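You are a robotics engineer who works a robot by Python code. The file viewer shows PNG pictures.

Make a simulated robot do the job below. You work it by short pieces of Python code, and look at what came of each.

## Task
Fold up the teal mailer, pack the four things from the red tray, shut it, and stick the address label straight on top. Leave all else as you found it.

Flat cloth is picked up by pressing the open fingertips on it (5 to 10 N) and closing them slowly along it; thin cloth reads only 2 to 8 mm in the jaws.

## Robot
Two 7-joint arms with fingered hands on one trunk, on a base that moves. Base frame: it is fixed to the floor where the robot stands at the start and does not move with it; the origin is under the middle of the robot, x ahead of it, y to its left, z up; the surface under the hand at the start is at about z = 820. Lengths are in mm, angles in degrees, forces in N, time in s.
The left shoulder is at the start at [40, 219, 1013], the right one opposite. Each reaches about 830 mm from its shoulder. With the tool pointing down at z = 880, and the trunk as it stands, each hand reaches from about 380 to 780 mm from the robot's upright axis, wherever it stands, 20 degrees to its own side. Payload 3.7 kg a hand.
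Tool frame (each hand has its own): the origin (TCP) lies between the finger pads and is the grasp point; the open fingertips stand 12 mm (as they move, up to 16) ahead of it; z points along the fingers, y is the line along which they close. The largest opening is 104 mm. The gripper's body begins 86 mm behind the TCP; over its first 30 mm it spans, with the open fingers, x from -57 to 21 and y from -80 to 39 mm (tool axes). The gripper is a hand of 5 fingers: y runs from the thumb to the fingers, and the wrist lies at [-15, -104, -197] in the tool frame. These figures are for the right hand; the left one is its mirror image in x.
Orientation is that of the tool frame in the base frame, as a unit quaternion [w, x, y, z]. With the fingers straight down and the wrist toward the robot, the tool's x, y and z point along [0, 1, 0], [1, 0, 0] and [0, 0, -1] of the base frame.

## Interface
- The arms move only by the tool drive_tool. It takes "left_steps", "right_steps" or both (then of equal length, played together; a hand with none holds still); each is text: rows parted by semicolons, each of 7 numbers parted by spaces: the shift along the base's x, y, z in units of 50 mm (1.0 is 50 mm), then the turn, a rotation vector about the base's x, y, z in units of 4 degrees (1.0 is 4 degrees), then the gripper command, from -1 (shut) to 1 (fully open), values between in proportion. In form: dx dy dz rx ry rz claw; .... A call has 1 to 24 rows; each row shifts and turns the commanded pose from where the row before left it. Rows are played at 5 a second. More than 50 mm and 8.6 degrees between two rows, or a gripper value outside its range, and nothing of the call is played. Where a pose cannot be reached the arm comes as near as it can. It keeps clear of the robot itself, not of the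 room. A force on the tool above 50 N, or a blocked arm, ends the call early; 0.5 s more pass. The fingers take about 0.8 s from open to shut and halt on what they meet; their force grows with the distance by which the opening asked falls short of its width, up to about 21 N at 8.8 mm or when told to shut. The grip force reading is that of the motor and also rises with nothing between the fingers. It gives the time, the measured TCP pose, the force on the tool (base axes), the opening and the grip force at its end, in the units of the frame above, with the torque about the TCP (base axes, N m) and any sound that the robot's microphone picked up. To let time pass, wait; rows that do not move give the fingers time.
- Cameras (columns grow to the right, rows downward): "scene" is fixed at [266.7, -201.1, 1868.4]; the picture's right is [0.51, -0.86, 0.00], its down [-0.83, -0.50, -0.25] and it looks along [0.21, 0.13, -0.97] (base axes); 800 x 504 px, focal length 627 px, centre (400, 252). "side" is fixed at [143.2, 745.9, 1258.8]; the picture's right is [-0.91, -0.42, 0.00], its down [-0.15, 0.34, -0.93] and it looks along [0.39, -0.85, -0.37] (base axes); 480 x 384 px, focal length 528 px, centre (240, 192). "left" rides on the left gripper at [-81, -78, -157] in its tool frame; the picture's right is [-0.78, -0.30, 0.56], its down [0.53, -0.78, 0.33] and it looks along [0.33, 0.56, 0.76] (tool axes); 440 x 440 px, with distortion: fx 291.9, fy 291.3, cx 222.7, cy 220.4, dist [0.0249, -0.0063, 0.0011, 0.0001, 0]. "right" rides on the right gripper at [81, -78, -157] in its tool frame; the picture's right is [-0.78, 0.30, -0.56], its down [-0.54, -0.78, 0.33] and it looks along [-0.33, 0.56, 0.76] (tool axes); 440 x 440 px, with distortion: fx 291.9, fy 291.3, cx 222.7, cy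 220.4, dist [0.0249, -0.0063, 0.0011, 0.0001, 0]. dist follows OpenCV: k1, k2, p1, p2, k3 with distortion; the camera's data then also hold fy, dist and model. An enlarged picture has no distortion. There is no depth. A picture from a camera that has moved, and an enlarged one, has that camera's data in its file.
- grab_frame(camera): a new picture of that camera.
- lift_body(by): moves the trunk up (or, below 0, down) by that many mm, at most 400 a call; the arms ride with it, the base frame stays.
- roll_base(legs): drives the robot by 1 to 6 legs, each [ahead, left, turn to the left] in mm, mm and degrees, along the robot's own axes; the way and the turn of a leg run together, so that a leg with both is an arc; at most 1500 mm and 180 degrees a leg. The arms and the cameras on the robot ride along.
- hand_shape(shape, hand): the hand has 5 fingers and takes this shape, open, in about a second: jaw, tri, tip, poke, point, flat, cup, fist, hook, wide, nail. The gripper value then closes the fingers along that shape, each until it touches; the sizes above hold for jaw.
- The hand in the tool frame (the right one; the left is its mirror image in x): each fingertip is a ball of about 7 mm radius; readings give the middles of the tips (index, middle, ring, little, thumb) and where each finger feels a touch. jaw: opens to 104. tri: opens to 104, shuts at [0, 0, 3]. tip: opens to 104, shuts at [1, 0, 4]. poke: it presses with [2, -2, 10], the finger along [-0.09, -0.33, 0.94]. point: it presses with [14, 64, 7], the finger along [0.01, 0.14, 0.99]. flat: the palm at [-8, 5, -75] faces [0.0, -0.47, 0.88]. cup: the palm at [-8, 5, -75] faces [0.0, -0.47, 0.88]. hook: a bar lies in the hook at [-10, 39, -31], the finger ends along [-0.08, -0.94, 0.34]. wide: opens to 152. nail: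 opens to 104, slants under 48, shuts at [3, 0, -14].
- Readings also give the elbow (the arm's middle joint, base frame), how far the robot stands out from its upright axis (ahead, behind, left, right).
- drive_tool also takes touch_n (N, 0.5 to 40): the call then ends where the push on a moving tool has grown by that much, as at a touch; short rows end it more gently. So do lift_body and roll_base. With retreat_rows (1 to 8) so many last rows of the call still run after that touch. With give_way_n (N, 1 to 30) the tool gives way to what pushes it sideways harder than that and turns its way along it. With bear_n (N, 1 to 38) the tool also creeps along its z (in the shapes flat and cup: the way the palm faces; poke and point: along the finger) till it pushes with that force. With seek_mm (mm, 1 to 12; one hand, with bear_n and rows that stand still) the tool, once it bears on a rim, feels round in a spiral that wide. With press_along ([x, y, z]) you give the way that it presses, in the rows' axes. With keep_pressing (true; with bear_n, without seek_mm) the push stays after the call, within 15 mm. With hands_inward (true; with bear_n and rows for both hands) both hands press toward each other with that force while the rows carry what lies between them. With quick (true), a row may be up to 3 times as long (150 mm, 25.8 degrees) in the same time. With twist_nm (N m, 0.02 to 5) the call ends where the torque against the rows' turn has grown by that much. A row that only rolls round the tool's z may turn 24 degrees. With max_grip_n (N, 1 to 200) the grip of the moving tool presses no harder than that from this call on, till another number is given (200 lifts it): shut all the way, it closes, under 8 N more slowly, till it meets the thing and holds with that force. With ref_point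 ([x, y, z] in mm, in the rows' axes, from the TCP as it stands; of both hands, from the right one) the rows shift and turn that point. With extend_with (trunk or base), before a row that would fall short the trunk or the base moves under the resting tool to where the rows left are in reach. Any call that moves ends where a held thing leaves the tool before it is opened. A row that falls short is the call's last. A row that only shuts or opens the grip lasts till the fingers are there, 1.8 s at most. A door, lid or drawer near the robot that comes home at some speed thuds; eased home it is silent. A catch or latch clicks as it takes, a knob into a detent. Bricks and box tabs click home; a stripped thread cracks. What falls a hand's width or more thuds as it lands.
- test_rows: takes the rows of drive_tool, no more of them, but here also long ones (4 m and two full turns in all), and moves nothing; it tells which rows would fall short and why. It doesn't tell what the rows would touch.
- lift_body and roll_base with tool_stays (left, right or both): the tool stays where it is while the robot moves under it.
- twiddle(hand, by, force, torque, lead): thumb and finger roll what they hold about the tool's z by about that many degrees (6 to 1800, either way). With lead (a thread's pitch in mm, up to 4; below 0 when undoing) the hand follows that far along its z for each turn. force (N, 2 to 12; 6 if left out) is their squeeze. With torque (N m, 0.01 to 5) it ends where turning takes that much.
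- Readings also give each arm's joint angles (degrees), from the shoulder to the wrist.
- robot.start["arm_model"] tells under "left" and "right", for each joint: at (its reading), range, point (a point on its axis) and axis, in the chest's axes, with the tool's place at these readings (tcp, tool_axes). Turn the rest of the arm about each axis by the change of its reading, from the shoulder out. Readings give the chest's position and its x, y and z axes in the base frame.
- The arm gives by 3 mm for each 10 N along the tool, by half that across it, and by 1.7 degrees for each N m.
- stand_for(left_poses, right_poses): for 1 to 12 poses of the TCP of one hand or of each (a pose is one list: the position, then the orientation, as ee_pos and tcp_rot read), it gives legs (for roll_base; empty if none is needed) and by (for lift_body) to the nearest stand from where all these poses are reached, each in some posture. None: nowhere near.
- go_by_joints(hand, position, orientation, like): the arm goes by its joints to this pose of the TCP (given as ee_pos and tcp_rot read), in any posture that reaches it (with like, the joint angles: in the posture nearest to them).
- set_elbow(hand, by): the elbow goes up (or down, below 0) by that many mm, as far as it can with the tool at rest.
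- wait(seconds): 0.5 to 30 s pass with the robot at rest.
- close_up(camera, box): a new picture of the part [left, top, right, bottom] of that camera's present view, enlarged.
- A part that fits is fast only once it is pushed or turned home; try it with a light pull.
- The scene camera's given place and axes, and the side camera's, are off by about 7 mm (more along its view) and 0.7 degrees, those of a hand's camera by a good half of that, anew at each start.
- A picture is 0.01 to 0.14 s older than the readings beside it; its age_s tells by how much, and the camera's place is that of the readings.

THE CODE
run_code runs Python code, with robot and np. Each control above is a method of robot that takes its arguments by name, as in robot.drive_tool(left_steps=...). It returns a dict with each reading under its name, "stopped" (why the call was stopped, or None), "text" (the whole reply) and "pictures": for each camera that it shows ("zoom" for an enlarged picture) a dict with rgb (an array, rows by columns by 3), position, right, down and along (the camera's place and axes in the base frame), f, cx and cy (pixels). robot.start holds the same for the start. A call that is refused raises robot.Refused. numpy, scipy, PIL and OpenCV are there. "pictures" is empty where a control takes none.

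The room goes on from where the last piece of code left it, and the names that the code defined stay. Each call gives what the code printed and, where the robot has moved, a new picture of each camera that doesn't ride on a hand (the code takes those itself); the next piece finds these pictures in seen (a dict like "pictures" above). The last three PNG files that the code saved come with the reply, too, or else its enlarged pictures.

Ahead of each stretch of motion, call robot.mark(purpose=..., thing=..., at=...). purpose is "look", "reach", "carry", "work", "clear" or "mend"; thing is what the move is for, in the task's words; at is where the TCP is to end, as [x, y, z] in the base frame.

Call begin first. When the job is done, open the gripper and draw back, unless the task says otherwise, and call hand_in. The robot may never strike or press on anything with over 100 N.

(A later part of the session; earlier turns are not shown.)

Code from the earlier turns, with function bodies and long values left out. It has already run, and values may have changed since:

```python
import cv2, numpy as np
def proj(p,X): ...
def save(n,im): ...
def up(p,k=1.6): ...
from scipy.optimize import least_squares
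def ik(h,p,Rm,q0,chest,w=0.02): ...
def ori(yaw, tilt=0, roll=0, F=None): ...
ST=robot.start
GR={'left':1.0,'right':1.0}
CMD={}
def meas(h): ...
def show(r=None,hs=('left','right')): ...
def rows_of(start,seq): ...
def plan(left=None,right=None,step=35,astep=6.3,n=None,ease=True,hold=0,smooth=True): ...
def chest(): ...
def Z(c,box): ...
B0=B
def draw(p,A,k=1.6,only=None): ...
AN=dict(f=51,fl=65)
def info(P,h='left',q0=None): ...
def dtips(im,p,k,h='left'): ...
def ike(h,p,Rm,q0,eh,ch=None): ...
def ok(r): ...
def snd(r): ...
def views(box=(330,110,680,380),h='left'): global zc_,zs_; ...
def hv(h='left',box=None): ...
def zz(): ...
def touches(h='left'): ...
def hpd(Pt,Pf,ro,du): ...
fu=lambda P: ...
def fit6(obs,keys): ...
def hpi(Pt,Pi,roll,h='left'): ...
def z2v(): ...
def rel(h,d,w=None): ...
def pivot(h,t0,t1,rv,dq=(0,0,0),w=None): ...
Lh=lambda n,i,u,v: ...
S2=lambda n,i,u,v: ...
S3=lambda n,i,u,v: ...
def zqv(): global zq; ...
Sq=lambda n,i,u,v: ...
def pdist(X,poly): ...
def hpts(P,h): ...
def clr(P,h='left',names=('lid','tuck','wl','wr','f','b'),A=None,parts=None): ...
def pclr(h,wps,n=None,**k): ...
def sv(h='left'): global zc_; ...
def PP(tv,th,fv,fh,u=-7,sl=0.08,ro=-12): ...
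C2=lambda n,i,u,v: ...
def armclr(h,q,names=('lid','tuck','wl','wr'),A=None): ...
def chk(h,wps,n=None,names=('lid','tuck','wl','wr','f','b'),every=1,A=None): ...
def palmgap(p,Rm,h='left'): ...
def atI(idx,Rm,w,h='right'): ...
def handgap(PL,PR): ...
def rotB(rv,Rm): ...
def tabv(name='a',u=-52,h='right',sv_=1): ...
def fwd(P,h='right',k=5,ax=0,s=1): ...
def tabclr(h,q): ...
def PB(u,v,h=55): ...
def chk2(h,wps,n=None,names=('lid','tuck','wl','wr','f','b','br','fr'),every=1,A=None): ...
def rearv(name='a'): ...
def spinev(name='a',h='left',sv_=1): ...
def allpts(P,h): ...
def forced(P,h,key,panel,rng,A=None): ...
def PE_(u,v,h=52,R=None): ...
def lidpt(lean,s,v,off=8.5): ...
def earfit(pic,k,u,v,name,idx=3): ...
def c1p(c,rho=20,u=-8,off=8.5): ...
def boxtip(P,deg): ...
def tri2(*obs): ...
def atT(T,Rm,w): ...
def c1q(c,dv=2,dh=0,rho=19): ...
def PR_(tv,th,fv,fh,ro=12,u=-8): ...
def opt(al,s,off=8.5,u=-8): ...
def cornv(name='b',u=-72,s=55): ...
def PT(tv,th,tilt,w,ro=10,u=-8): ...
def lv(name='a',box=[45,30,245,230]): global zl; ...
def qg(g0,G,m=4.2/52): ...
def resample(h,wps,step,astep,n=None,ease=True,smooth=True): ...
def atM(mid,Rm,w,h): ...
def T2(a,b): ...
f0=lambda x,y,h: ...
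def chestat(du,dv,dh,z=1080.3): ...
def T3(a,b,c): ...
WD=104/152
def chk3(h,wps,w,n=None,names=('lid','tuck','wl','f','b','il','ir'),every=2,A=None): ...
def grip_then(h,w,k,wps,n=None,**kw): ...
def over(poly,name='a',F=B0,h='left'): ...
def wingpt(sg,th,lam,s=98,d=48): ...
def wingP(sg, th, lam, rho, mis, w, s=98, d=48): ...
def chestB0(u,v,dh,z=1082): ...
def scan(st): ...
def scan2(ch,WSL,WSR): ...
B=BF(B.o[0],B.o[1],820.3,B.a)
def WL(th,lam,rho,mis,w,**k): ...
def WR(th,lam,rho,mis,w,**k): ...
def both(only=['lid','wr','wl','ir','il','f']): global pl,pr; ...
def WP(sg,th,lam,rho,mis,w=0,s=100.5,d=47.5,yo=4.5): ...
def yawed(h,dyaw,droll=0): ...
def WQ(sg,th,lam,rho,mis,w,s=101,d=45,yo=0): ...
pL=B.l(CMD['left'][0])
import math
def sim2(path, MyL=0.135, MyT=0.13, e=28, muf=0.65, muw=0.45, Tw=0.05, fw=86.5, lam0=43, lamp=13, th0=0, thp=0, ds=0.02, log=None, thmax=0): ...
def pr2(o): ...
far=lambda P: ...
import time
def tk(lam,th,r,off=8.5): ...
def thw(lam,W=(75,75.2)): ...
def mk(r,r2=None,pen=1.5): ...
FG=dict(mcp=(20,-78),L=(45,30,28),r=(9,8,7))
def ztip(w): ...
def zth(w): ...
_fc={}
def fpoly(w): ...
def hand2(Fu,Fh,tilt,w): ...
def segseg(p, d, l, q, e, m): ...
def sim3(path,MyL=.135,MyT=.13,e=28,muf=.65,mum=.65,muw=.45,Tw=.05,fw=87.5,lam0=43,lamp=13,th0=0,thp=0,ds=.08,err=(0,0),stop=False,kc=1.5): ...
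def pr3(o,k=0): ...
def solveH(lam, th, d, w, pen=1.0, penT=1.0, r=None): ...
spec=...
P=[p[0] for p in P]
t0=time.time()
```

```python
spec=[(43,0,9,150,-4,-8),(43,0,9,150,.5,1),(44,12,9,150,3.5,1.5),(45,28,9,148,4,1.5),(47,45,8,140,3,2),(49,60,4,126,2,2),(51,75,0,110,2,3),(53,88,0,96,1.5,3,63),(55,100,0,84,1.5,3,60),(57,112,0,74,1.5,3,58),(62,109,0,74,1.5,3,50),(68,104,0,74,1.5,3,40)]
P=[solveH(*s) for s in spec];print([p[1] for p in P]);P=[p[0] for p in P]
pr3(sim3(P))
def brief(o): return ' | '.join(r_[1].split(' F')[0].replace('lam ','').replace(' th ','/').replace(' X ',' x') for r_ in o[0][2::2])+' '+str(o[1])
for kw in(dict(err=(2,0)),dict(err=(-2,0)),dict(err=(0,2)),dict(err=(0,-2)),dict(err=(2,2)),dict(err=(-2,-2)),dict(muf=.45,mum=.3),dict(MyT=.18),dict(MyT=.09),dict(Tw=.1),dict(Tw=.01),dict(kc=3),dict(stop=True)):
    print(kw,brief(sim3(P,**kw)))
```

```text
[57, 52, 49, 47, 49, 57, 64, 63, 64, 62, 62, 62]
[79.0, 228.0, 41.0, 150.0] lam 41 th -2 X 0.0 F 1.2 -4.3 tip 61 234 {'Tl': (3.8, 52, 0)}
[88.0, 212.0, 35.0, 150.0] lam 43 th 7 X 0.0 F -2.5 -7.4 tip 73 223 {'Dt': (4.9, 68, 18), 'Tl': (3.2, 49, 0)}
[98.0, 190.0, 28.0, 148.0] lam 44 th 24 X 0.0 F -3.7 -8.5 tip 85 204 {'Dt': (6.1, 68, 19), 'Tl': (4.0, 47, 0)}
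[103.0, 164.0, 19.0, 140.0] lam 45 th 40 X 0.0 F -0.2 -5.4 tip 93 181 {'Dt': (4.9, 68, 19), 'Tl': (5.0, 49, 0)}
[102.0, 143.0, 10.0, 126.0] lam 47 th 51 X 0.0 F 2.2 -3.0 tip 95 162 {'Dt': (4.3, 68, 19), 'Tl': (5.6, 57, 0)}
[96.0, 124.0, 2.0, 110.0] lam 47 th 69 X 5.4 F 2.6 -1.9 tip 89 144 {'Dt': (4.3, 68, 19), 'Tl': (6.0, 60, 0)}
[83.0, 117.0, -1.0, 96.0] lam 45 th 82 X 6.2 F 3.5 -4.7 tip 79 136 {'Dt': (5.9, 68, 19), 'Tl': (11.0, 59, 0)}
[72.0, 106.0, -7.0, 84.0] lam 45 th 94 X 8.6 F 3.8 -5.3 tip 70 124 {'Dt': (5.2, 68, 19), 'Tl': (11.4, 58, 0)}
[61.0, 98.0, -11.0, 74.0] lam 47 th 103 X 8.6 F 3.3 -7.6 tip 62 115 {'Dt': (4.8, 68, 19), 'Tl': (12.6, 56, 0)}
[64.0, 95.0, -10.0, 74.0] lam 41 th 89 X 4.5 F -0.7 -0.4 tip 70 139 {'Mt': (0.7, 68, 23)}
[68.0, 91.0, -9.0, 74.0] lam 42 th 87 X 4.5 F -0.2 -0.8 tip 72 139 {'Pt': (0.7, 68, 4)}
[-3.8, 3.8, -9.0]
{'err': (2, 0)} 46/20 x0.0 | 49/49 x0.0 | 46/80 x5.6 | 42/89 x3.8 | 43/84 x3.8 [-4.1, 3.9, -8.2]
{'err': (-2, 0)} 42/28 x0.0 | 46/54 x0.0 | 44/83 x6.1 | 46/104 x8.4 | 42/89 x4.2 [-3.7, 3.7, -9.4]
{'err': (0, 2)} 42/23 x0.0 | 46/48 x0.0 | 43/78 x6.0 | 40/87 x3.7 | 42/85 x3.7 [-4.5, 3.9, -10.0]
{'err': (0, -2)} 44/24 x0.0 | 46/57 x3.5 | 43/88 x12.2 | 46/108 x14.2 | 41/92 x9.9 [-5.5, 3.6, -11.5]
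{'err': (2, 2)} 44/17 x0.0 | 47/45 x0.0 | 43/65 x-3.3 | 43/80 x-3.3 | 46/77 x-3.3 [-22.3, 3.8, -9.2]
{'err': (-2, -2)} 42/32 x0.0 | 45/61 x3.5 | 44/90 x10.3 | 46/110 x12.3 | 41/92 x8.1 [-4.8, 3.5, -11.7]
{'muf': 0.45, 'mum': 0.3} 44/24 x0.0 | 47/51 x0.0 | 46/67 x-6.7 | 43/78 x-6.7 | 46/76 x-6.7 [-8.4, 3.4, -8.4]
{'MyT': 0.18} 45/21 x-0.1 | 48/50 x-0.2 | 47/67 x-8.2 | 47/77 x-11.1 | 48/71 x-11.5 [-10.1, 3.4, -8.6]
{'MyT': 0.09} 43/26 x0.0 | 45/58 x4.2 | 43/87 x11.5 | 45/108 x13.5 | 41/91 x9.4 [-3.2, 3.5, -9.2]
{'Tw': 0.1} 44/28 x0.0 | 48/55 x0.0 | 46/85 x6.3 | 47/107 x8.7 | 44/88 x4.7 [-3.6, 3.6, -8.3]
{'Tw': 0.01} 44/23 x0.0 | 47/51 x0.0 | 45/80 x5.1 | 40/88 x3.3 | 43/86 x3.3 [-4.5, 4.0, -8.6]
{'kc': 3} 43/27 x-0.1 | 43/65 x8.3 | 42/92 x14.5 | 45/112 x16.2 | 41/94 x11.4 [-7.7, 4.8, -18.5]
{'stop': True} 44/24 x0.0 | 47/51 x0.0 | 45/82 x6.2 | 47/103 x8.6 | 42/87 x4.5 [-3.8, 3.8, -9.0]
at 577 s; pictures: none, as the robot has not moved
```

```python
def mkP(spec):
    P=[solveH(*s) for s in spec];print([p[1] for p in P]);return [p[0] for p in P]
spec=[(42,0,8,150,-3,1),(42,0,8,146,1.5,1),(43,12,10,145,4,1.2),(44,28,11,142,4,1.5),(45,45,11,134,2.5,1.5),(46,62,11,122,2,1.5),(46,80,11,106,1.5,1.5),
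 (46,60,8,126,0,1.5),(46,50,-6,126,-2,1.5),(46,52,0,108,-1,1.5,60),(46,54,0,98,0,1.5,54),(48,70,0,88,1,1.5,52),(52,88,0,76,1.5,1.5,52),(57,104,0,66,1.5,1.5,52),(62,103,0,66,1.5,2.5,47),(68,101,0,66,1.5,3,36),(72,98,0,66,1,3,28)]
P=mkP(spec);pr3(sim3(P,lam0=42))
def brief(o,ix=(5,9,12,13,14,15)): return ' | '.join(o[0][i][1].split(' F')[0].replace('lam ','').replace(' th ','/').replace(' X ',' x') for i in ix)+' tip'+o[0][ix[-1]][1].split('tip')[1]+' '+str(o[1])
KW=(dict(err=(2,0)),dict(err=(-2,0)),dict(err=(0,2)),dict(err=(0,-2)),dict(muf=.45,mum=.3),dict(muf=.9),dict(MyT=.18,MyL=.19),dict(MyT=.09,MyL=.095),dict(Tw=.1),dict(Tw=.01),dict(kc=3),dict(stop=True),dict(stop=True,MyT=.18,MyL=.19))
for kw in KW: print(kw,brief(sim3(P,lam0=42,**kw)))
```

```text
[56, 55, 53, 53, 56, 58, 61, 58, 69, 73, 77, 78, 81, 81, 77, 72, 71]
[75.0, 230.0, 42.0, 146.0] lam 42 th 0 X 0.0 F -0.9 -3.7 tip 64 232 {'Dt': (2.2, 68, 8), 'Tl': (1.8, 55, 0)}
[86.0, 213.0, 35.0, 145.0] lam 42 th 15 X 0.0 F -3.1 -7.0 tip 77 217 {'Dt': (5.4, 68, 9), 'Tl': (2.7, 53, 0)}
[96.0, 191.0, 27.0, 142.0] lam 44 th 30 X 0.0 F -3.2 -6.5 tip 87 197 {'Dt': (5.0, 68, 9), 'Tl': (2.7, 53, 0)}
[101.0, 167.0, 18.0, 134.0] lam 45 th 46 X 0.0 F -0.0 -2.5 tip 92 175 {'Dt': (3.1, 68, 10), 'Tl': (2.3, 56, 0)}
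[97.0, 143.0, 9.0, 122.0] lam 46 th 63 X 0.0 F 0.4 -2.0 tip 90 152 {'Dt': (2.3, 68, 10), 'Tl': (2.3, 58, 0)}
[85.0, 122.0, -1.0, 106.0] lam 46 th 79 X 0.0 F 0.9 -1.4 tip 82 137 {'Dt': (2.1, 68, 13), 'Tl': (2.8, 61, 0)}
[100.0, 148.0, 11.0, 126.0] lam 46 th 57 X 0.0 F -0.1 -3.4 tip 92 160 {'Dt': (0.8, 68, 12), 'Tl': (2.9, 58, 0)}
[103.0, 176.0, 19.0, 126.0] lam 40 th 49 X 9.4 F 1.9 -0.1 tip 83 185 {'Dt': (1.0, 68, 12), 'Tl': (2.5, 63, 0)}
[87.0, 176.0, 21.0, 108.0] lam 32 th 65 X 14.6 F 3.3 -3.7 tip 67 187 {'Dt': (6.4, 68, 12), 'Tl': (10.1, 64, 0)}
[81.0, 173.0, 20.0, 98.0] lam 27 th 77 X 21.9 F 3.3 -3.6 tip 55 186 {'Dt': (6.9, 68, 12), 'Tl': (10.6, 65, 0)}
[79.0, 153.0, 11.0, 88.0] lam 29 th 91 X 25.5 F 3.0 -3.4 tip 52 167 {'Dt': (4.3, 68, 13), 'Tl': (8.2, 64, 0)}
[75.0, 128.0, -2.0, 76.0] lam 34 th 104 X 27.6 F 2.5 -1.9 tip 49 143 {'Dt': (2.7, 68, 13), 'Tl': (5.8, 64, 0)}
[67.0, 107.0, -14.0, 66.0] lam 40 th 108 X 27.6 F 1.2 -3.9 tip 51 126 {'Mt': (0.3, 68, 0), 'Dt': (1.9, 68, 22), 'Tl': (5.8, 61, 0)}
[68.0, 99.0, -13.0, 66.0] lam 44 th 109 X 27.6 F -0.3 -10.1 tip 53 119 {'Mt': (0.8, 68, 0), 'Dt': (2.9, 68, 22), 'Tl': (10.7, 56, 0)}
[69.0, 96.0, -9.0, 66.0] lam 38 th 99 X 23.3 F -0.9 -0.5 tip 58 137 {'Mt': (0.9, 68, 22)}
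[71.0, 94.0, -7.0, 66.0] lam 38 th 98 X 23.3 F -0.8 -0.7 tip 58 139 {'Pt': (0.2, 68, 2), 'Mt': (0.7, 68, 25)}
[-3.5, 3.3, -11.8]
{'err': (2, 0)} 47/79 x0.0 | 29/77 x20.9 | 42/117 x27.2 | 46/117 x27.2 | 41/101 x23.7 | 39/98 x23.7 tip 60 137 [-3.5, 3.4, -11.4]
{'err': (-2, 0)} 44/77 x0.0 | 25/75 x22.7 | 39/109 x28.0 | 43/110 x28.0 | 38/101 x23.5 | 37/100 x23.5 tip 56 139 [-4.1, 3.3, -12.0]
{'err': (0, 2)} 44/72 x0.0 | 29/67 x17.7 | 40/108 x25.1 | 44/108 x25.1 | 38/96 x21.0 | 38/96 x21.0 tip 60 142 [-3.9, 3.6, -11.7]
{'err': (0, -2)} 47/81 x0.0 | 27/83 x24.5 | 41/110 x29.4 | 44/111 x29.4 | 39/101 x24.9 | 38/100 x24.9 tip 57 137 [-4.2, 3.2, -12.0]
{'muf': 0.45, 'mum': 0.3} 45/73 x0.0 | 29/57 x6.9 | 38/79 x6.9 | 38/82 x6.9 | 37/86 x6.9 | 37/87 x6.9 tip 67 150 [-8.5, 3.9, -7.1]
{'muf': 0.9} 46/81 x0.0 | 27/80 x23.0 | 41/113 x28.2 | 44/114 x28.2 | 39/102 x25.5 | 37/100 x25.5 tip 56 139 [-4.0, 3.1, -14.1]
{'MyT': 0.18, 'MyL': 0.19} 45/74 x0.0 | 26/72 x22.7 | 40/108 x28.9 | 43/109 x28.9 | 37/99 x24.5 | 37/99 x24.5 tip 57 140 [-4.2, 3.3, -12.5]
{'MyT': 0.09, 'MyL': 0.095} 46/81 x0.0 | 28/78 x19.7 | 42/117 x25.6 | 46/118 x25.6 | 42/103 x22.0 | 42/102 x22.0 tip 59 126 [-3.1, 3.5, -11.0]
{'Tw': 0.1} 45/76 x0.0 | 28/71 x19.6 | 40/107 x26.8 | 44/108 x26.8 | 40/101 x22.4 | 40/100 x22.4 tip 59 131 [-3.3, 3.5, -12.1]
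{'Tw': 0.01} 46/80 x0.0 | 27/79 x23.2 | 40/111 x28.1 | 44/112 x28.1 | 37/99 x24.0 | 37/99 x24.0 tip 57 140 [-4.0, 3.3, -11.5]
{'kc': 3} 46/83 x0.3 | 25/85 x26.7 | 40/117 x30.0 | 44/118 x30.0 | 41/106 x25.1 | 38/101 x25.1 tip 56 136 [-6.4, 4.7, -25.4]
{'stop': True} 46/79 x0.0 | 27/77 x21.9 | 40/108 x27.6 | 44/109 x27.6 | 38/99 x23.3 | 38/98 x23.3 tip 58 139 [-3.5, 3.3, -11.8]
{'stop': True, 'MyT': 0.18, 'MyL': 0.19} 45/74 x0.0 | 26/72 x22.7 | 40/108 x28.9 | 43/109 x28.9 | 37/99 x24.5 | 37/99 x24.5 tip 57 140 [-4.2, 3.3, -12.5]
at 577 s; pictures: none, as the robot has not moved
```

```python
spec=[(42,0,8,150,-3,1),(42,0,8,146,1.5,1),(43,12,10,145,4,1.2),(44,28,11,142,4,1.5),(45,45,11,134,2.5,1.5),(46,62,11,122,2,1.5),(46,80,12,106,1.5,1.5),(46,92,13,94,1.5,1.5),
 (46,76,12,114,0,1.5),(46,62,10,130,-4,1.5),(46,61,-10,130,-4,1.5),(46,62,0,112,-4,1.5,62),(46,63,0,96,0,1.5,53),(48,76,0,86,1,1.5,53),(52,90,0,74,1.5,1.5,53),(57,105,0,62,1.5,1.5,53),(62,104,0,62,1.5,3,47),(68,102,0,62,1.5,4,36),(72,99,0,62,1,4,28)]
P=mkP(spec);pr3(sim3(P,lam0=42))
for kw in KW: print(kw,brief(sim3(P,lam0=42,**kw),(6,11,14,15,16,17)))
```

```text
[56, 55, 53, 53, 56, 58, 61, 61, 57, 57, 60, 67, 74, 78, 83, 87, 81, 76, 75]
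[75.0, 230.0, 42.0, 146.0] lam 42 th 0 X 0.0 F -0.9 -3.7 tip 64 232 {'Dt': (2.2, 68, 8), 'Tl': (1.8, 55, 0)}
[86.0, 213.0, 35.0, 145.0] lam 42 th 15 X 0.0 F -3.1 -7.0 tip 77 217 {'Dt': (5.4, 68, 9), 'Tl': (2.7, 53, 0)}
[96.0, 191.0, 27.0, 142.0] lam 44 th 30 X 0.0 F -3.2 -6.5 tip 87 197 {'Dt': (5.0, 68, 9), 'Tl': (2.7, 53, 0)}
[101.0, 167.0, 18.0, 134.0] lam 45 th 46 X 0.0 F -0.0 -2.5 tip 92 175 {'Dt': (3.1, 68, 10), 'Tl': (2.3, 56, 0)}
[97.0, 143.0, 9.0, 122.0] lam 46 th 63 X 0.0 F 0.4 -2.0 tip 90 152 {'Dt': (2.3, 68, 10), 'Tl': (2.3, 58, 0)}
[84.0, 121.0, -1.0, 106.0] lam 46 th 79 X 0.0 F 0.9 -1.4 tip 82 137 {'Dt': (2.1, 68, 14), 'Tl': (2.8, 61, 0)}
[71.0, 110.0, -7.0, 94.0] lam 45 th 87 X 0.0 F 1.0 -1.4 tip 75 131 {'Dt': (2.3, 68, 20), 'Tl': (3.5, 61, 0)}
[90.0, 125.0, 2.0, 114.0] lam 45 th 71 X 0.0 F -0.6 -3.8 tip 86 146 {'Dt': (1.4, 68, 19), 'Tl': (3.2, 57, 0)}
[104.0, 144.0, 10.0, 130.0] lam 46 th 60 X 0.0 F 0.6 -3.0 tip 91 157 {'Tl': (2.6, 57, 0)}
[101.0, 167.0, 18.0, 130.0] lam 45 th 60 X 1.6 F 1.9 -0.4 tip 91 158 {'Tl': (1.6, 59, 0)}
[89.0, 167.0, 18.0, 112.0] lam 45 th 60 X 1.7 F 1.8 -0.5 tip 90 158 {'Dt': (0.1, 62, 0), 'Tl': (1.6, 66, 0)}
[79.0, 165.0, 17.0, 96.0] lam 45 th 64 X 1.7 F 1.2 -0.8 tip 89 153 {'Dt': (0.6, 52, 0), 'Tl': (1.5, 73, 0)}
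[78.0, 147.0, 8.0, 86.0] lam 48 th 77 X 1.7 F 0.1 -1.6 tip 84 133 {'Dt': (1.8, 52, 0), 'Tl': (1.3, 77, 0)}
[74.0, 126.0, -4.0, 74.0] lam 52 th 92 X 1.7 F -0.9 -1.8 tip 76 110 {'Dt': (2.6, 52, 0), 'Tl': (1.2, 81, 0)}
[66.0, 105.0, -18.0, 62.0] lam 57 th 107 X 1.7 F -1.0 -1.6 tip 62 89 {'Dt': (2.6, 53, 0), 'Tl': (1.3, 85, 0)}
[68.0, 99.0, -15.0, 62.0] lam 61 th 106 X 1.7 F -3.4 -4.9 tip 64 79 {'Dt': (2.6, 48, 0), 'Tl': (5.1, 79, 0)}
[69.0, 95.0, -10.0, 62.0] lam 69 th 99 X -1.4 F -3.7 -5.0 tip 70 62 {'Dt': (2.5, 35, 0), 'Tl': (5.3, 77, 0)}
[71.0, 94.0, -7.0, 62.0] lam 74 th 97 X -1.7 F -1.2 -3.7 tip 71 50 {'Dt': (0.1, 24, 0), 'Tl': (3.3, 76, 0), 'in': 1.4}
[-3.9, 2.3, -7.4]
{'err': (2, 0)} 47/90 x0.0 | 47/63 x1.8 | 57/104 x1.8 | 62/103 x1.8 | 69/98 x-0.6 | 74/97 x-0.6 tip 71 49 [-3.7, 2.5, -6.8]
{'err': (-2, 0)} 44/87 x0.0 | 44/67 x1.7 | 56/109 x1.7 | 60/108 x1.7 | 68/104 x-0.5 | 72/98 x-1.7 tip 71 53 [-4.1, 2.2, -7.5]
{'err': (0, 2)} 44/85 x0.0 | 44/65 x1.6 | 55/106 x1.6 | 60/106 x1.6 | 67/100 x-0.6 | 72/97 x-1.2 tip 71 54 [-3.9, 2.2, -5.4]
{'err': (0, -2)} 46/91 x0.0 | 46/65 x2.2 | 58/107 x2.2 | 62/107 x2.2 | 70/99 x-1.6 | 75/96 x-1.9 tip 71 46 [-4.2, 2.4, -10.1]
{'muf': 0.45, 'mum': 0.3} 45/85 x0.0 | 45/64 x1.6 | 57/106 x1.6 | 62/106 x1.6 | 68/103 x1.5 | 72/98 x0.6 tip 71 53 [-3.6, 2.4, -7.1]
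{'muf': 0.9} 46/91 x0.0 | 45/65 x2.3 | 57/107 x2.3 | 61/105 x0.7 | 70/98 x-3.2 | 74/97 x-3.2 tip 71 49 [-4.1, 2.3, -7.9]
{'MyT': 0.18, 'MyL': 0.19} 45/85 x0.0 | 44/67 x3.1 | 56/108 x3.1 | 60/106 x2.1 | 69/98 x-2.3 | 73/97 x-2.3 tip 71 50 [-4.3, 2.5, -7.9]
{'MyT': 0.09, 'MyL': 0.095} 46/91 x0.0 | 46/64 x0.8 | 57/106 x0.8 | 62/105 x0.8 | 69/103 x0.3 | 73/97 x-0.5 tip 71 51 [-3.5, 2.1, -7.1]
{'Tw': 0.1} 45/86 x0.0 | 45/66 x2.8 | 56/108 x2.8 | 60/107 x2.8 | 67/104 x1.5 | 72/98 x0.2 tip 71 54 [-4.3, 2.5, -7.4]
{'Tw': 0.01} 45/87 x0.0 | 46/64 x1.4 | 57/106 x1.4 | 62/105 x1.4 | 69/98 x-2.4 | 74/97 x-2.4 tip 71 49 [-4.0, 2.1, -7.3]
{'kc': 3} 46/94 x0.2 | 46/67 x1.7 | 57/108 x1.9 | 62/107 x1.9 | 70/98 x-2.5 | 75/97 x-2.6 tip 71 47 [-6.4, 2.6, -13.5]
{'stop': True} 45/87 x0.0 | 45/64 x1.7 | 57/107 x1.7 | 61/106 x1.7 | 69/100 x-1.0 | 73/97 x-1.0 tip 71 51 [-4.5, 2.3, -7.4]
{'stop': True, 'MyT': 0.18, 'MyL': 0.19} 45/85 x0.0 | 44/67 x3.1 | 56/108 x3.1 | 60/106 x2.1 | 68/99 x-1.0 | 73/97 x-1.0 tip 71 53 [-5.4, 2.5, -7.9]
at 577 s; pictures: none, as the robot has not moved
```

```python
V0=-8
def HP(Fu,Fh,tilt,w,v=None,yaw=0):
    t=hand2(Fu,Fh,tilt,w)[5];return (B.w([t[0],V0 if v is None else v,t[1]]),ori(yaw,tilt,0),w*WD)
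hpts0=hpts
def hpts(P,h):
    L=hpts0(P,h)
    if h=='left' and P[2]>60:
        p,Rm,w=P;F=fpoly(w);pts=[]
        for x,dz in((-6,0),(11,0),(28,-3),(43,-20)):
            for a,b,r_ in((F[0],F[1],9),(F[1],F[2],8),(F[2],F[3],7)):
                for t in(.33,.66,1): q=a+(b-a)*t;pts.append((x,q[0],q[1]+dz*(q[1]+78)/80,r_))
        pts=np.array(pts);L['fing']=(B.l(p+pts[:,:3]@Rm.T),pts[:,3])
        y=w/2+7;z=zth(w);pts=np.array([(0,-y,z,7),(0,-y*.85-6,z-25,9),(0,-y*.6-16,z*.5-55,12),(0,-y*.3-28,-85,16)]);L['thumb']=(B.l(p+pts[:,:3]@Rm.T),pts[:,3])
    return L
def chk4(h,wps,n=None,every=1,A=None,names=('lid','tuck','wl','wr','f','b')):
    S=plan(**{h:wps},n=n)[h];q=np.array(ST[h+'_joint angles']);o='right' if h=='left' else 'left'
    for i,(p,Rm,g) in enumerate(S):
        q,e_,pts=ik(h,p,Rm,q,chest());w=(g+1)*(76 if h=='left' else 52);Po=(CMD[o][0],CMD[o][1],(GR[o]+1)*(76 if o=='left' else 52))
        if i%every==0 or i==len(S)-1: print(i,B.l(p).round(0),round(w),clr((p,Rm,w),h,names=names,A=A)[:2],armclr(h,q,A=A)[0],handgap((p,Rm,w),Po)[0] if h=='left' else handgap(Po,(p,Rm,w))[0],'elb',B0.l(pts[3]).round(0),q.round(0).astype(int).tolist(),'e%.0f'%e_)
    return S
land=solveH(43,0,8,150,-4,-3)[0];print(land,B.l(HP(*land)[0]))
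nl=np.array([-np.cos(np.radians(43)),0,np.sin(np.radians(43))]);pl_=B.l(HP(*land)[0])
wpsL=[(B.w(pL+[3,4,2]),yawed('left',3),26*WD),(B.w(pL+[27,10,17]),yawed('left',16,-2)),(B.w([60,160,150]),yawed('left',32,-10),40*WD),
 (B.w([22,160,200]),ori(-36,14,-8),100*WD),(B.w(pl_+nl*38+[0,75,0]),ori(-14,34,-4),150*WD),(B.w(pl_+nl*24+[0,12,0]),ori(-2,41,0)),HP(*land)]
S=chk4('left',wpsL)
S2=[HP(*p) for p in P]
q=np.array(ST['left_joint angles'])
for p,Rm,g in S: q,e_,pts=ik('left',p,Rm,q,chest())
for p,Rm,w in S2:
    q,e_,pts=ik('left',p,Rm,q,chest());print(B.l(p).round(0),q.round(0).astype(int).tolist(),'e%.0f'%e_,B0.l(pts[3]).round(0))
print([(j['range']) for j in robot.start['arm_model']['left']['joints']] if 'joints' in robot.start['arm_model']['left'] else robot.start['arm_model']['left'].keys())
```

```text
(np.float64(81.98901891419274), np.float64(231.44759647128637), np.float64(39.83506771527803), 150) [ 26.8  -8.  169.6]
0 [ 32.  99. 123.] 26 [(3, 'palm', 'tuck'), (10, 'fing', 'wl')] (123, 'tuck') 116 elb [-141.  316.  216.] [78, 18, -63, 55, 122, -88, -40] e0
1 [ 38. 101. 126.] 26 [(4, 'palm', 'tuck'), (8, 'fing', 'wl')] (129, 'tuck') 121 elb [-144.  327.  216.] [77, 20, -63, 57, 121, -84, -37] e0
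2 [ 47. 102. 131.] 26 [(8, 'palm', 'tuck'), (9, 'fing', 'wl')] (136, 'tuck') 124 elb [-145.  334.  218.] [78, 21, -63, 59, 120, -81, -34] e0
3 [ 55. 104. 136.] 26 [(13, 'fing', 'wl'), (13, 'palm', 'tuck')] (143, 'tuck') 128 elb [-148.  343.  219.] [78, 23, -63, 61, 119, -78, -31] e0
4 [ 57. 112. 140.] 26 [(13, 'fing', 'wl'), (17, 'palm', 'tuck')] (151, 'tuck') 138 elb [-154.  362.  220.] [78, 26, -63, 67, 117, -74, -26] e0
5 [ 59. 129. 143.] 26 [(18, 'fing', 'wl'), (25, 'fing', 'tuck')] (167, 'tuck') 157 elb [-165.  386.  221.] [77, 31, -63, 73, 114, -71, -22] e0
6 [ 61. 150. 146.] 36 [(32, 'fing', 'wl'), (34, 'fing', 'tuck')] (185, 'tuck') 175 elb [-177.  409.  223.] [77, 36, -63, 79, 112, -67, -18] e0
7 [ 60. 160. 150.] 36 [(38, 'fing', 'tuck'), (41, 'fing', 'wl')] (195, 'tuck') 186 elb [-188.  427.  227.] [78, 40, -64, 85, 108, -64, -12] e0
8 [ 55. 161. 158.] 51 [(33, 'fing', 'tuck'), (42, 'fing', 'wl')] (197, 'tuck') 184 elb [-196.  439.  234.] [79, 43, -65, 92, 102, -60, -3] e0
9 [ 47. 161. 170.] 62 [(27, 'fing', 'tuck'), (43, 'fing', 'lid')] (202, 'tuck') 182 elb [-203.  450.  243.] [81, 45, -66, 98, 95, -58, 8] e0
10 [ 38. 162. 183.] 74 [(21, 'fing', 'tuck'), (41, 'fing', 'lid')] (210, 'tuck') 185 elb [-208.  457.  253.] [83, 47, -67, 105, 87, -58, 19] e0
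11 [ 29. 161. 194.] 85 [(20, 'fing', 'tuck'), (43, 'fing', 'lid')] (218, 'tuck') 186 elb [-210.  460.  261.] [85, 48, -67, 111, 79, -60, 31] e0
12 [ 23. 160. 200.] 97 [(19, 'fing', 'tuck'), (48, 'fing', 'lid')] (222, 'tuck') 187 elb [-209.  459.  267.] [87, 47, -68, 115, 72, -64, 41] e0
13 [ 20. 156. 200.] 107 [(17, 'fing', 'tuck'), (52, 'fing', 'lid')] (222, 'tuck') 186 elb [-207.  457.  265.] [86, 47, -68, 120, 63, -66, 51] e0
14 [ 16. 144. 199.] 116 [(9, 'fing', 'tuck'), (55, 'fing', 'lid')] (216, 'lid') 179 elb [-199.  447.  261.] [85, 44, -69, 124, 53, -70, 60] e0
15 [ 11. 127. 199.] 125 [(-2, 'fing', 'tuck'), (58, 'fing', 'lid')] (208, 'lid') 168 elb [-185.  428.  257.] [85, 40, -70, 127, 43, -76, 69] e0
16 [  7. 107. 198.] 133 [(-1, 'fing', 'tuck'), (49, 'thumb', 'lid')] (201, 'lid') 156 elb [-169.  401.  253.] [85, 35, -72, 128, 34, -83, 75] e0
17 [  3.  88. 197.] 141 [(4, 'fing', 'tuck'), (46, 'thumb', 'lid')] (195, 'lid') 146 elb [-154.  372.  250.] [84, 29, -75, 129, 27, -90, 81] e0
18 [ -0.  70. 196.] 150 [(12, 'fing', 'tuck'), (48, 'thumb', 'lid')] (189, 'lid') 138 elb [-144.  341.  248.] [84, 23, -78, 128, 20, -96, 85] e0
19 [ -2.  52. 194.] 150 [(15, 'fing', 'tuck'), (46, 'thumb', 'lid')] (179, 'lid') 126 elb [-135.  307.  249.] [85, 17, -81, 125, 16, -102, 87] e0
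20 [  0.  32. 192.] 150 [(15, 'fing', 'tuck'), (41, 'thumb', 'lid')] (166, 'lid') 112 elb [-130.  272.  251.] [86, 10, -84, 120, 13, -107, 89] e0
21 [  5.  14. 189.] 150 [(13, 'fing', 'tuck'), (33, 'thumb', 'lid')] (152, 'lid') 99 elb [-129.  242.  252.] [86, 5, -86, 114, 10, -110, 90] e0
22 [ 12.   1. 184.] 150 [(8, 'fing', 'tuck'), (23, 'thumb', 'lid')] (141, 'lid') 88 elb [-130.  221.  251.] [86, 1, -88, 109, 9, -111, 91] e0
23 [ 27.  -8. 170.] 150 [(3, 'fing', 'tuck'), (3, 'thumb', 'lid')] (127, 'lid') 77 elb [-132.  212.  244.] [85, -1, -89, 104, 8, -109, 92] e0
[ 26.  -8. 170.] [85, -1, -90, 105, 6, -110, 93] e0 [-132.  211.  244.]
[ 23.  -8. 169.] [85, -1, -90, 105, 6, -110, 93] e0 [-132.  210.  243.]
[ 27.  -8. 158.] [84, 0, -87, 103, 11, -108, 91] e0 [-132.  213.  238.]
[ 31.  -8. 147.] [82, 0, -82, 100, 18, -106, 88] e0 [-133.  215.  234.]
[ 32.  -8. 139.] [82, 0, -78, 96, 26, -105, 84] e0 [-133.  214.  231.]
[ 30.  -8. 131.] [81, -1, -73, 91, 33, -104, 80] e0 [-134.  210.  229.]
[ 25.  -8. 125.] [81, -2, -69, 85, 40, -105, 76] e0 [-135.  204.  228.]
[ 18.  -8. 120.] [80, -3, -66, 81, 45, -106, 74] e0 [-136.  199.  227.]
[ 26.  -8. 124.] [80, -2, -70, 87, 38, -105, 77] e0 [-135.  206.  226.]
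[ 34.  -8. 129.] [81, -1, -73, 91, 32, -104, 80] e0 [-134.  211.  227.]
[ 34.  -8. 141.] [82, 0, -77, 95, 26, -105, 83] e0 [-133.  213.  231.]
[ 29.  -8. 149.] [82, -1, -76, 96, 26, -106, 83] e0 [-133.  212.  235.]
[ 26.  -8. 152.] [83, -1, -75, 96, 27, -107, 83] e0 [-133.  211.  237.]
[ 28.  -8. 144.] [82, -2, -71, 90, 34, -106, 79] e0 [-133.  207.  235.]
[ 31.  -8. 134.] [81, -4, -66, 80, 43, -105, 73] e0 [-135.  198.  234.]
[ 32.  -8. 122.] [82, -7, -61, 66, 51, -106, 65] e0 [-138.  180.  237.]
[ 32.  -8. 114.] [80, -6, -63, 70, 48, -105, 67] e0 [-138.  186.  229.]
[ 32.  -8. 107.] [79, -4, -65, 76, 45, -104, 70] e0 [-137.  194.  221.]
[ 34.  -8. 104.] [79, -4, -67, 78, 42, -103, 72] e0 [-137.  198.  218.]
dict_keys(['at', 'range', 'point', 'axis', 'slides', 'tcp', 'tool_axes'])
at 577 s; pictures: none, as the robot has not moved
```

```python
print(robot.start['arm_model']['left']['range'])
wpsL=[(B.w(pL+[3,4,2]),yawed('left',3),26*WD),(B.w(pL+[27,10,17]),yawed('left',16,-2)),(B.w([60,160,150]),yawed('left',32,-10),40*WD),
 (B.w([16,160,212]),ori(-34,16,-8),100*WD),(B.w(pl_+nl*48+[3,80,3]),ori(-14,35,-4),150*WD),(B.w(pl_+nl*28+[2,14,2]),ori(-2,41,0)),(B.w(pl_+nl*6+[2,0,2]),ori(0,40,0))]
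S=chk4('left',wpsL,n=24,every=2)
print(robot.test_rows(left_steps=';'.join(rows_of(CMD['left'],S[:24])))['text'])
print(max(np.abs(np.array([r_.split() for r_ in rows_of(CMD['left'],S)],float)[:,3:6]).__pow__(2).sum(1)**.5*4))
```

```text
[[-66.0, 170.0], [-23.0, 147.0], [-147.0, 147.0], [2.0, 144.0], [-164.0, 164.0], [-115.0, 115.0], [-172.0, 172.0]]
0 [ 32.  99. 123.] 26 [(3, 'palm', 'tuck'), (10, 'fing', 'wl')] (123, 'tuck') 116 elb [-141.  316.  216.] [78, 18, -63, 55, 122, -88, -40] e0
2 [ 47. 102. 131.] 26 [(8, 'palm', 'tuck'), (9, 'fing', 'wl')] (136, 'tuck') 124 elb [-145.  334.  218.] [78, 21, -63, 59, 120, -82, -34] e0
4 [ 57. 111. 140.] 26 [(13, 'fing', 'wl'), (17, 'palm', 'tuck')] (151, 'tuck') 137 elb [-154.  361.  220.] [78, 26, -63, 67, 117, -74, -26] e0
6 [ 61. 149. 146.] 36 [(32, 'fing', 'wl'), (34, 'fing', 'tuck')] (185, 'tuck') 175 elb [-177.  409.  223.] [77, 36, -63, 79, 112, -67, -18] e0
8 [ 55. 161. 158.] 50 [(33, 'fing', 'tuck'), (42, 'fing', 'wl')] (197, 'tuck') 185 elb [-196.  440.  233.] [79, 43, -65, 91, 102, -60, -4] e0
10 [ 37. 162. 186.] 71 [(21, 'fing', 'tuck'), (40, 'fing', 'lid')] (213, 'tuck') 186 elb [-210.  459.  252.] [83, 47, -66, 105, 88, -57, 19] e0
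12 [ 19. 161. 210.] 92 [(20, 'fing', 'tuck'), (51, 'fing', 'lid')] (231, 'tuck') 192 elb [-213.  463.  268.] [87, 48, -66, 116, 72, -63, 42] e0
14 [ 12. 150. 212.] 113 [(17, 'fing', 'tuck'), (61, 'fing', 'lid')] (230, 'lid') 188 elb [-203.  452.  267.] [87, 46, -68, 125, 55, -70, 60] e0
16 [  3. 115. 209.] 131 [(12, 'fing', 'tuck'), (61, 'thumb', 'lid')] (214, 'lid') 168 elb [-173.  410.  260.] [86, 36, -71, 130, 36, -82, 75] e0
18 [ -4.  77. 206.] 150 [(24, 'fing', 'tuck'), (57, 'thumb', 'lid')] (200, 'lid') 150 elb [-145.  349.  256.] [86, 24, -78, 129, 22, -96, 85] e0
20 [ -3.  38. 200.] 150 [(24, 'fing', 'tuck'), (48, 'thumb', 'lid')] (174, 'lid') 122 elb [-130.  278.  258.] [87, 11, -83, 122, 14, -107, 89] e0
22 [ 11.   3. 189.] 150 [(13, 'fing', 'tuck'), (27, 'thumb', 'lid')] (146, 'lid') 93 elb [-130.  223.  257.] [87, 1, -88, 110, 10, -112, 92] e0
23 [ 24.  -8. 176.] 150 [(5, 'fing', 'tuck'), (9, 'thumb', 'lid')] (132, 'lid') 79 elb [-131.  211.  251.] [86, -1, -89, 104, 9, -110, 92] e0
every row is in reach
left fingertips at the last pose, as now bent (base frame): [[633.0, -248.0, 993.0], [630.0, -230.0, 993.0], [621.0, -215.0, 993.0], [613.0, -200.0, 1004.0], [621.0, -243.0, 986.0]]
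5.902384602853325
at 577 s; pictures: scene, side
```

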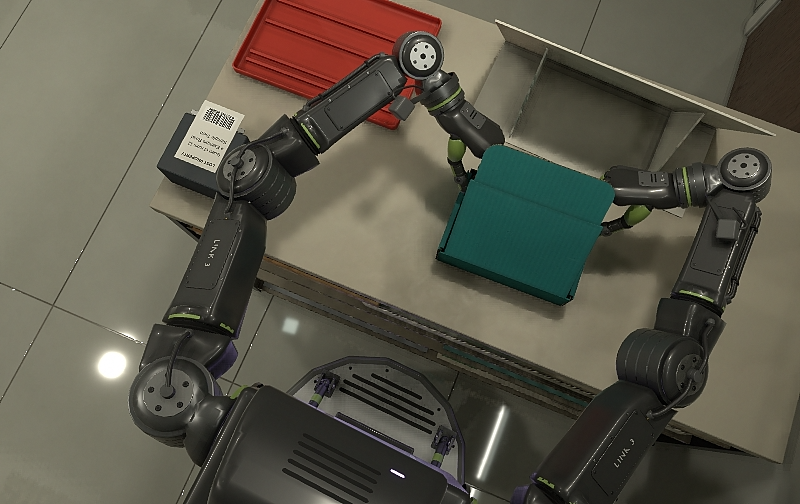

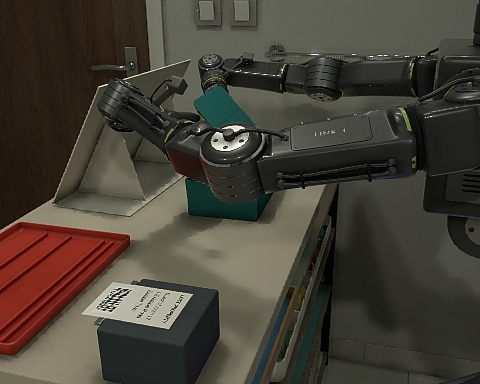

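```python
V0=0
pl_=B.l(HP(*land)[0])
wpsL=[(B.w(pL+[3,4,2]),yawed('left',3),26*WD),(B.w(pL+[27,10,17]),yawed('left',16,-2)),(B.w([60,160,150]),yawed('left',32,-10),40*WD),
 (B.w([16,160,212]),ori(-34,16,-8),100*WD),(B.w(pl_+nl*48+[3,75,3]),ori(-14,35,-4),150*WD),(B.w(pl_+nl*30+[2,14,2]),ori(-2,40,0)),(B.w(pl_+nl*18+[1,0,1]),ori(0,40,0))]
robot.mark(purpose='reach',thing="the mailer's tuck flap",at=wpsL[-1][0].tolist())
r=grip_then('left',26*WD,2,wpsL,n=22,max_grip_n=200)
print(r['left_fingertips'],r['left_gripper_width']);show(r,['right'])
zs=Z('side',[130,60,310,204]);save('c',np.clip(dtips(draw(zs,AN,1.6,only=['lid','tuck','wl']),zs,1.6)*1.3,0,255))
both(['lid','tuck','wr','ir','f'])
```

```text
t 583.3 stopped None {'right_touch': [[8.5, -2.3, 2.1], [-10.6, -2.2, 1.1], None, None, [1.1, -5.7, 3.9]]}
  left tcp [ 15.3  -0.6 179.4] err [ 0.6 -0.6 -3.5] F [0.3 0.1 0.4] w 149.0 gf 0.1 elbow [-109.  294.  273.] q [  91.    0.  -91.  107.   14. -111.   96.]
    tips [[69.0, -6.2, 242.8], [71.5, 11.0, 241.5], [67.9, 26.8, 244.0], [50.9, 44.4, 257.2], [-57.1, 0.0, 136.8]]
[[-5.2, 82.0, -14.0], [12.0, 82.9, -11.4], [27.8, 81.7, -15.7], [45.4, 77.1, -36.7], [0.2, -82.8, -13.9]] 149.0
t 583.3 stopped None {'right_touch': [[8.5, -2.3, 2.1], [-10.6, -2.2, 1.1], None, None, [1.1, -5.7, 3.9]]}
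  right tcp [ 31.6 -96.2 121. ] err [ 1.9 -0.3 -0.3] F [ 1.8 -0.6  2. ] w 1.3 gf 10.0 elbow [-163. -218.  231.] q [  81.   21.  -57.   25.  120. -116.  -66.]
    tips [[23.5, -93.6, 121.9], [40.6, -91.5, 114.2], [55.4, -93.5, 106.7], [74.5, -95.3, 111.7], [29.3, -106.5, 116.7]]
at 583 s; pictures: scene, side, c.png, a.png, b.png
```

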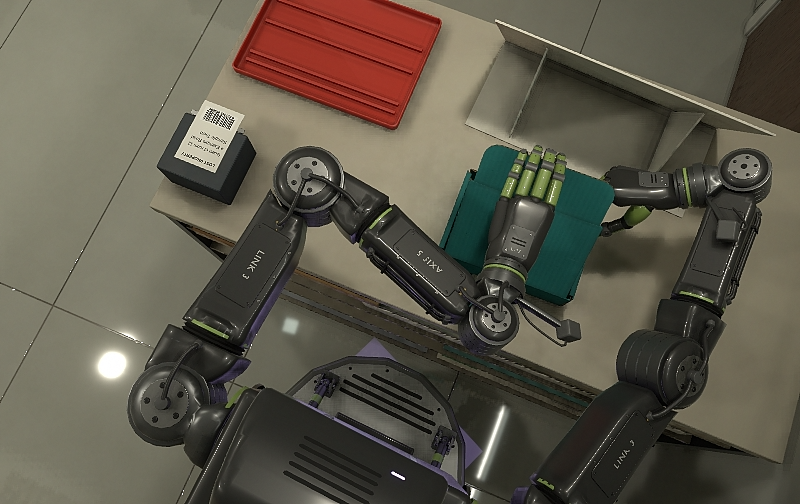

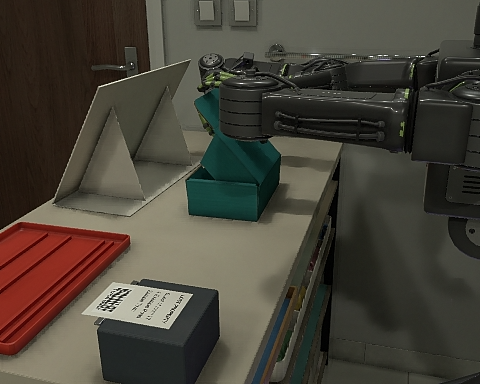

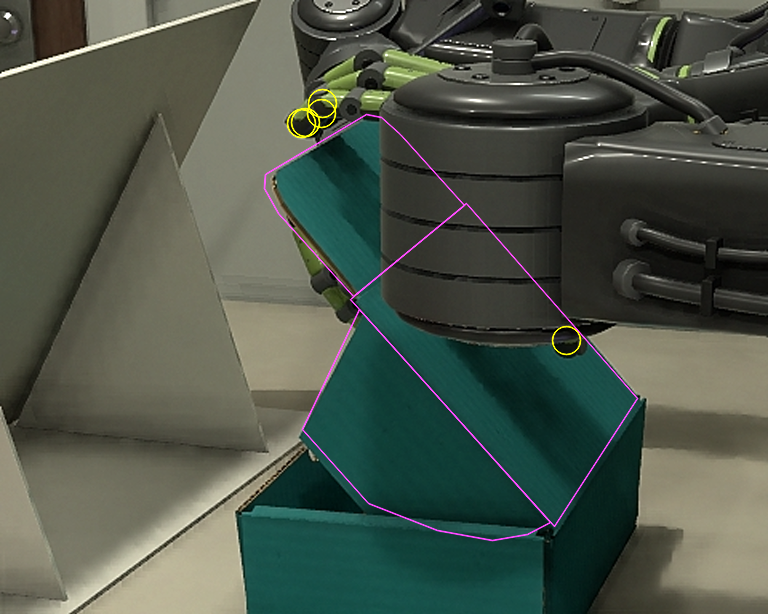

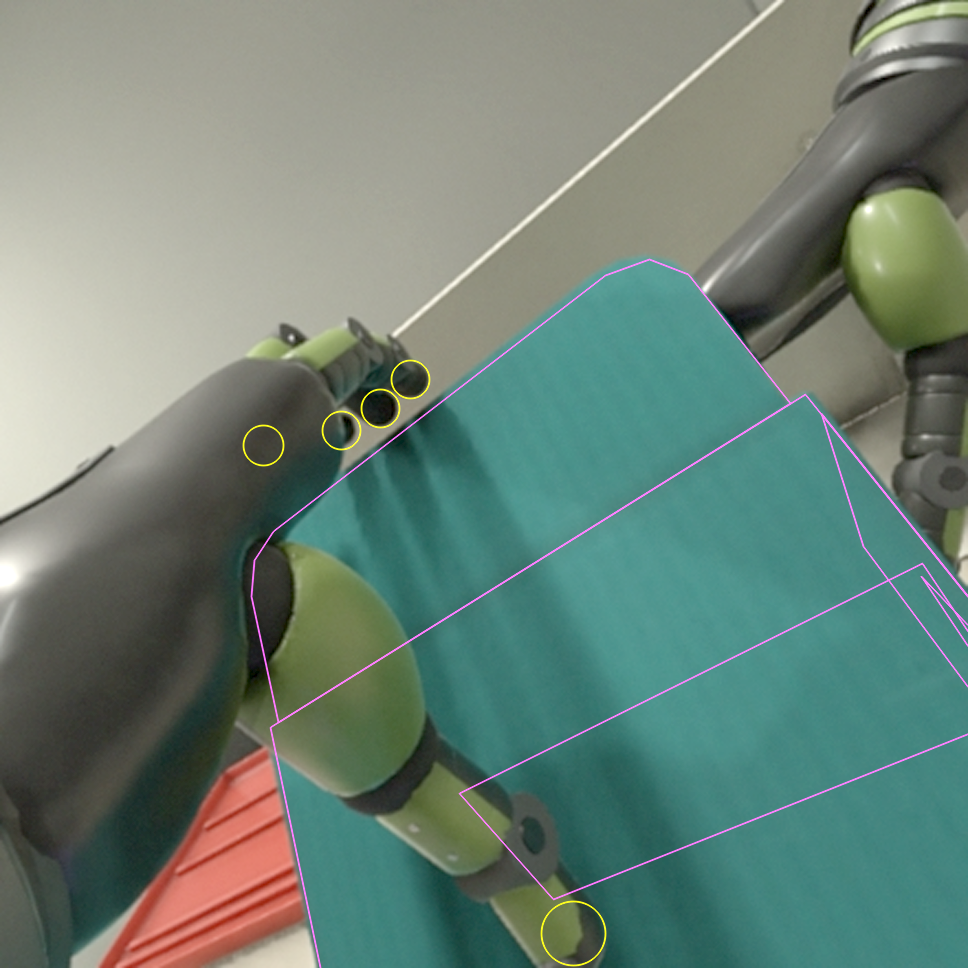

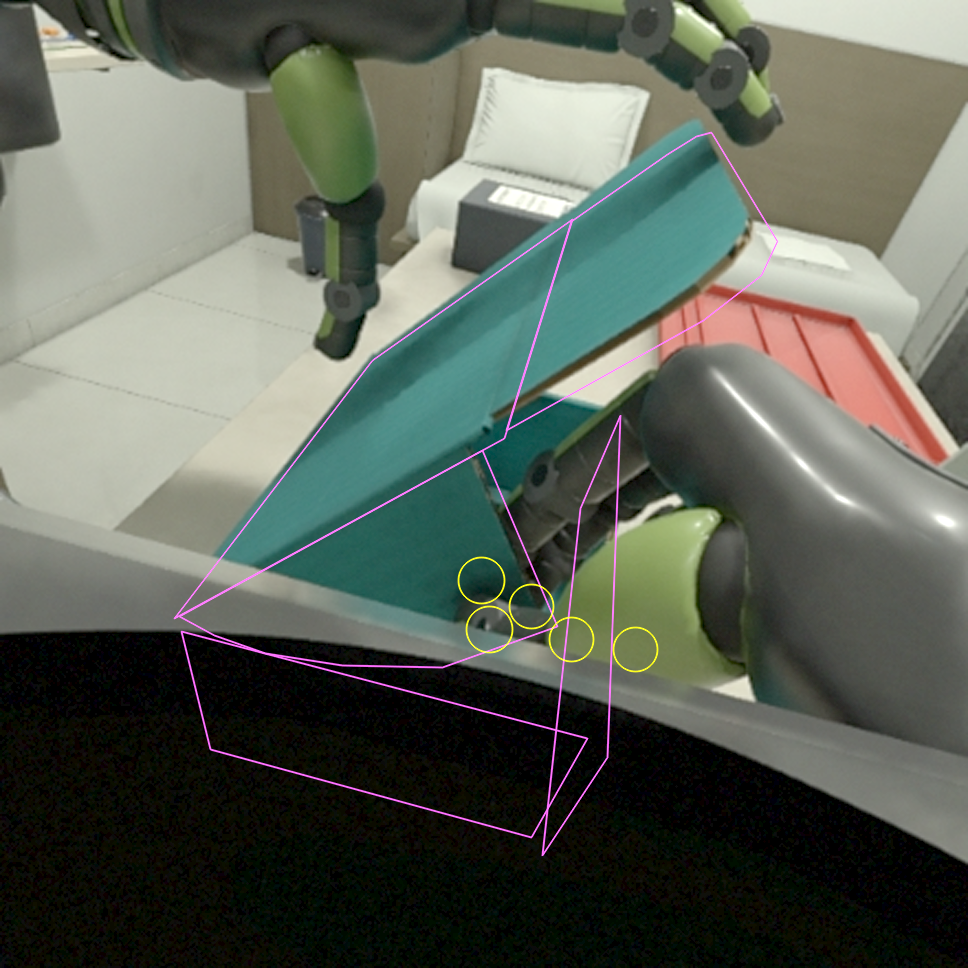

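```python
def dfing(im,p,k,w=None):
    pp,Rm=meas('left');F=fpoly(w or ST['left_gripper_width']);X=pp+np.c_[np.full(4,-6.),F]@Rm.T
    cv2.polylines(im,[(proj(p,X)*k).round().astype(np.int32)],False,(0,255,255),1,cv2.LINE_AA);return im
zr=Z('right',[130,0,380,250]);print(zr['rgb'].shape)
g_=lambda im:np.clip(255*(im/255.)**.6*1.2,0,255).astype(np.uint8)
save('a',dfing(dtips(g_(up(zr,2.2)),zr,2.2),zr,2.2))
zl=Z('left',[130,90,400,360]);save('b',dtips(g_(up(zl,2.2)),zl,2.2))
save('c',np.clip(up(zs,2.5)*1.4,0,255))
```

```text
(440, 440, 3)
at 583 s; pictures: a.png, b.png, c.png
```

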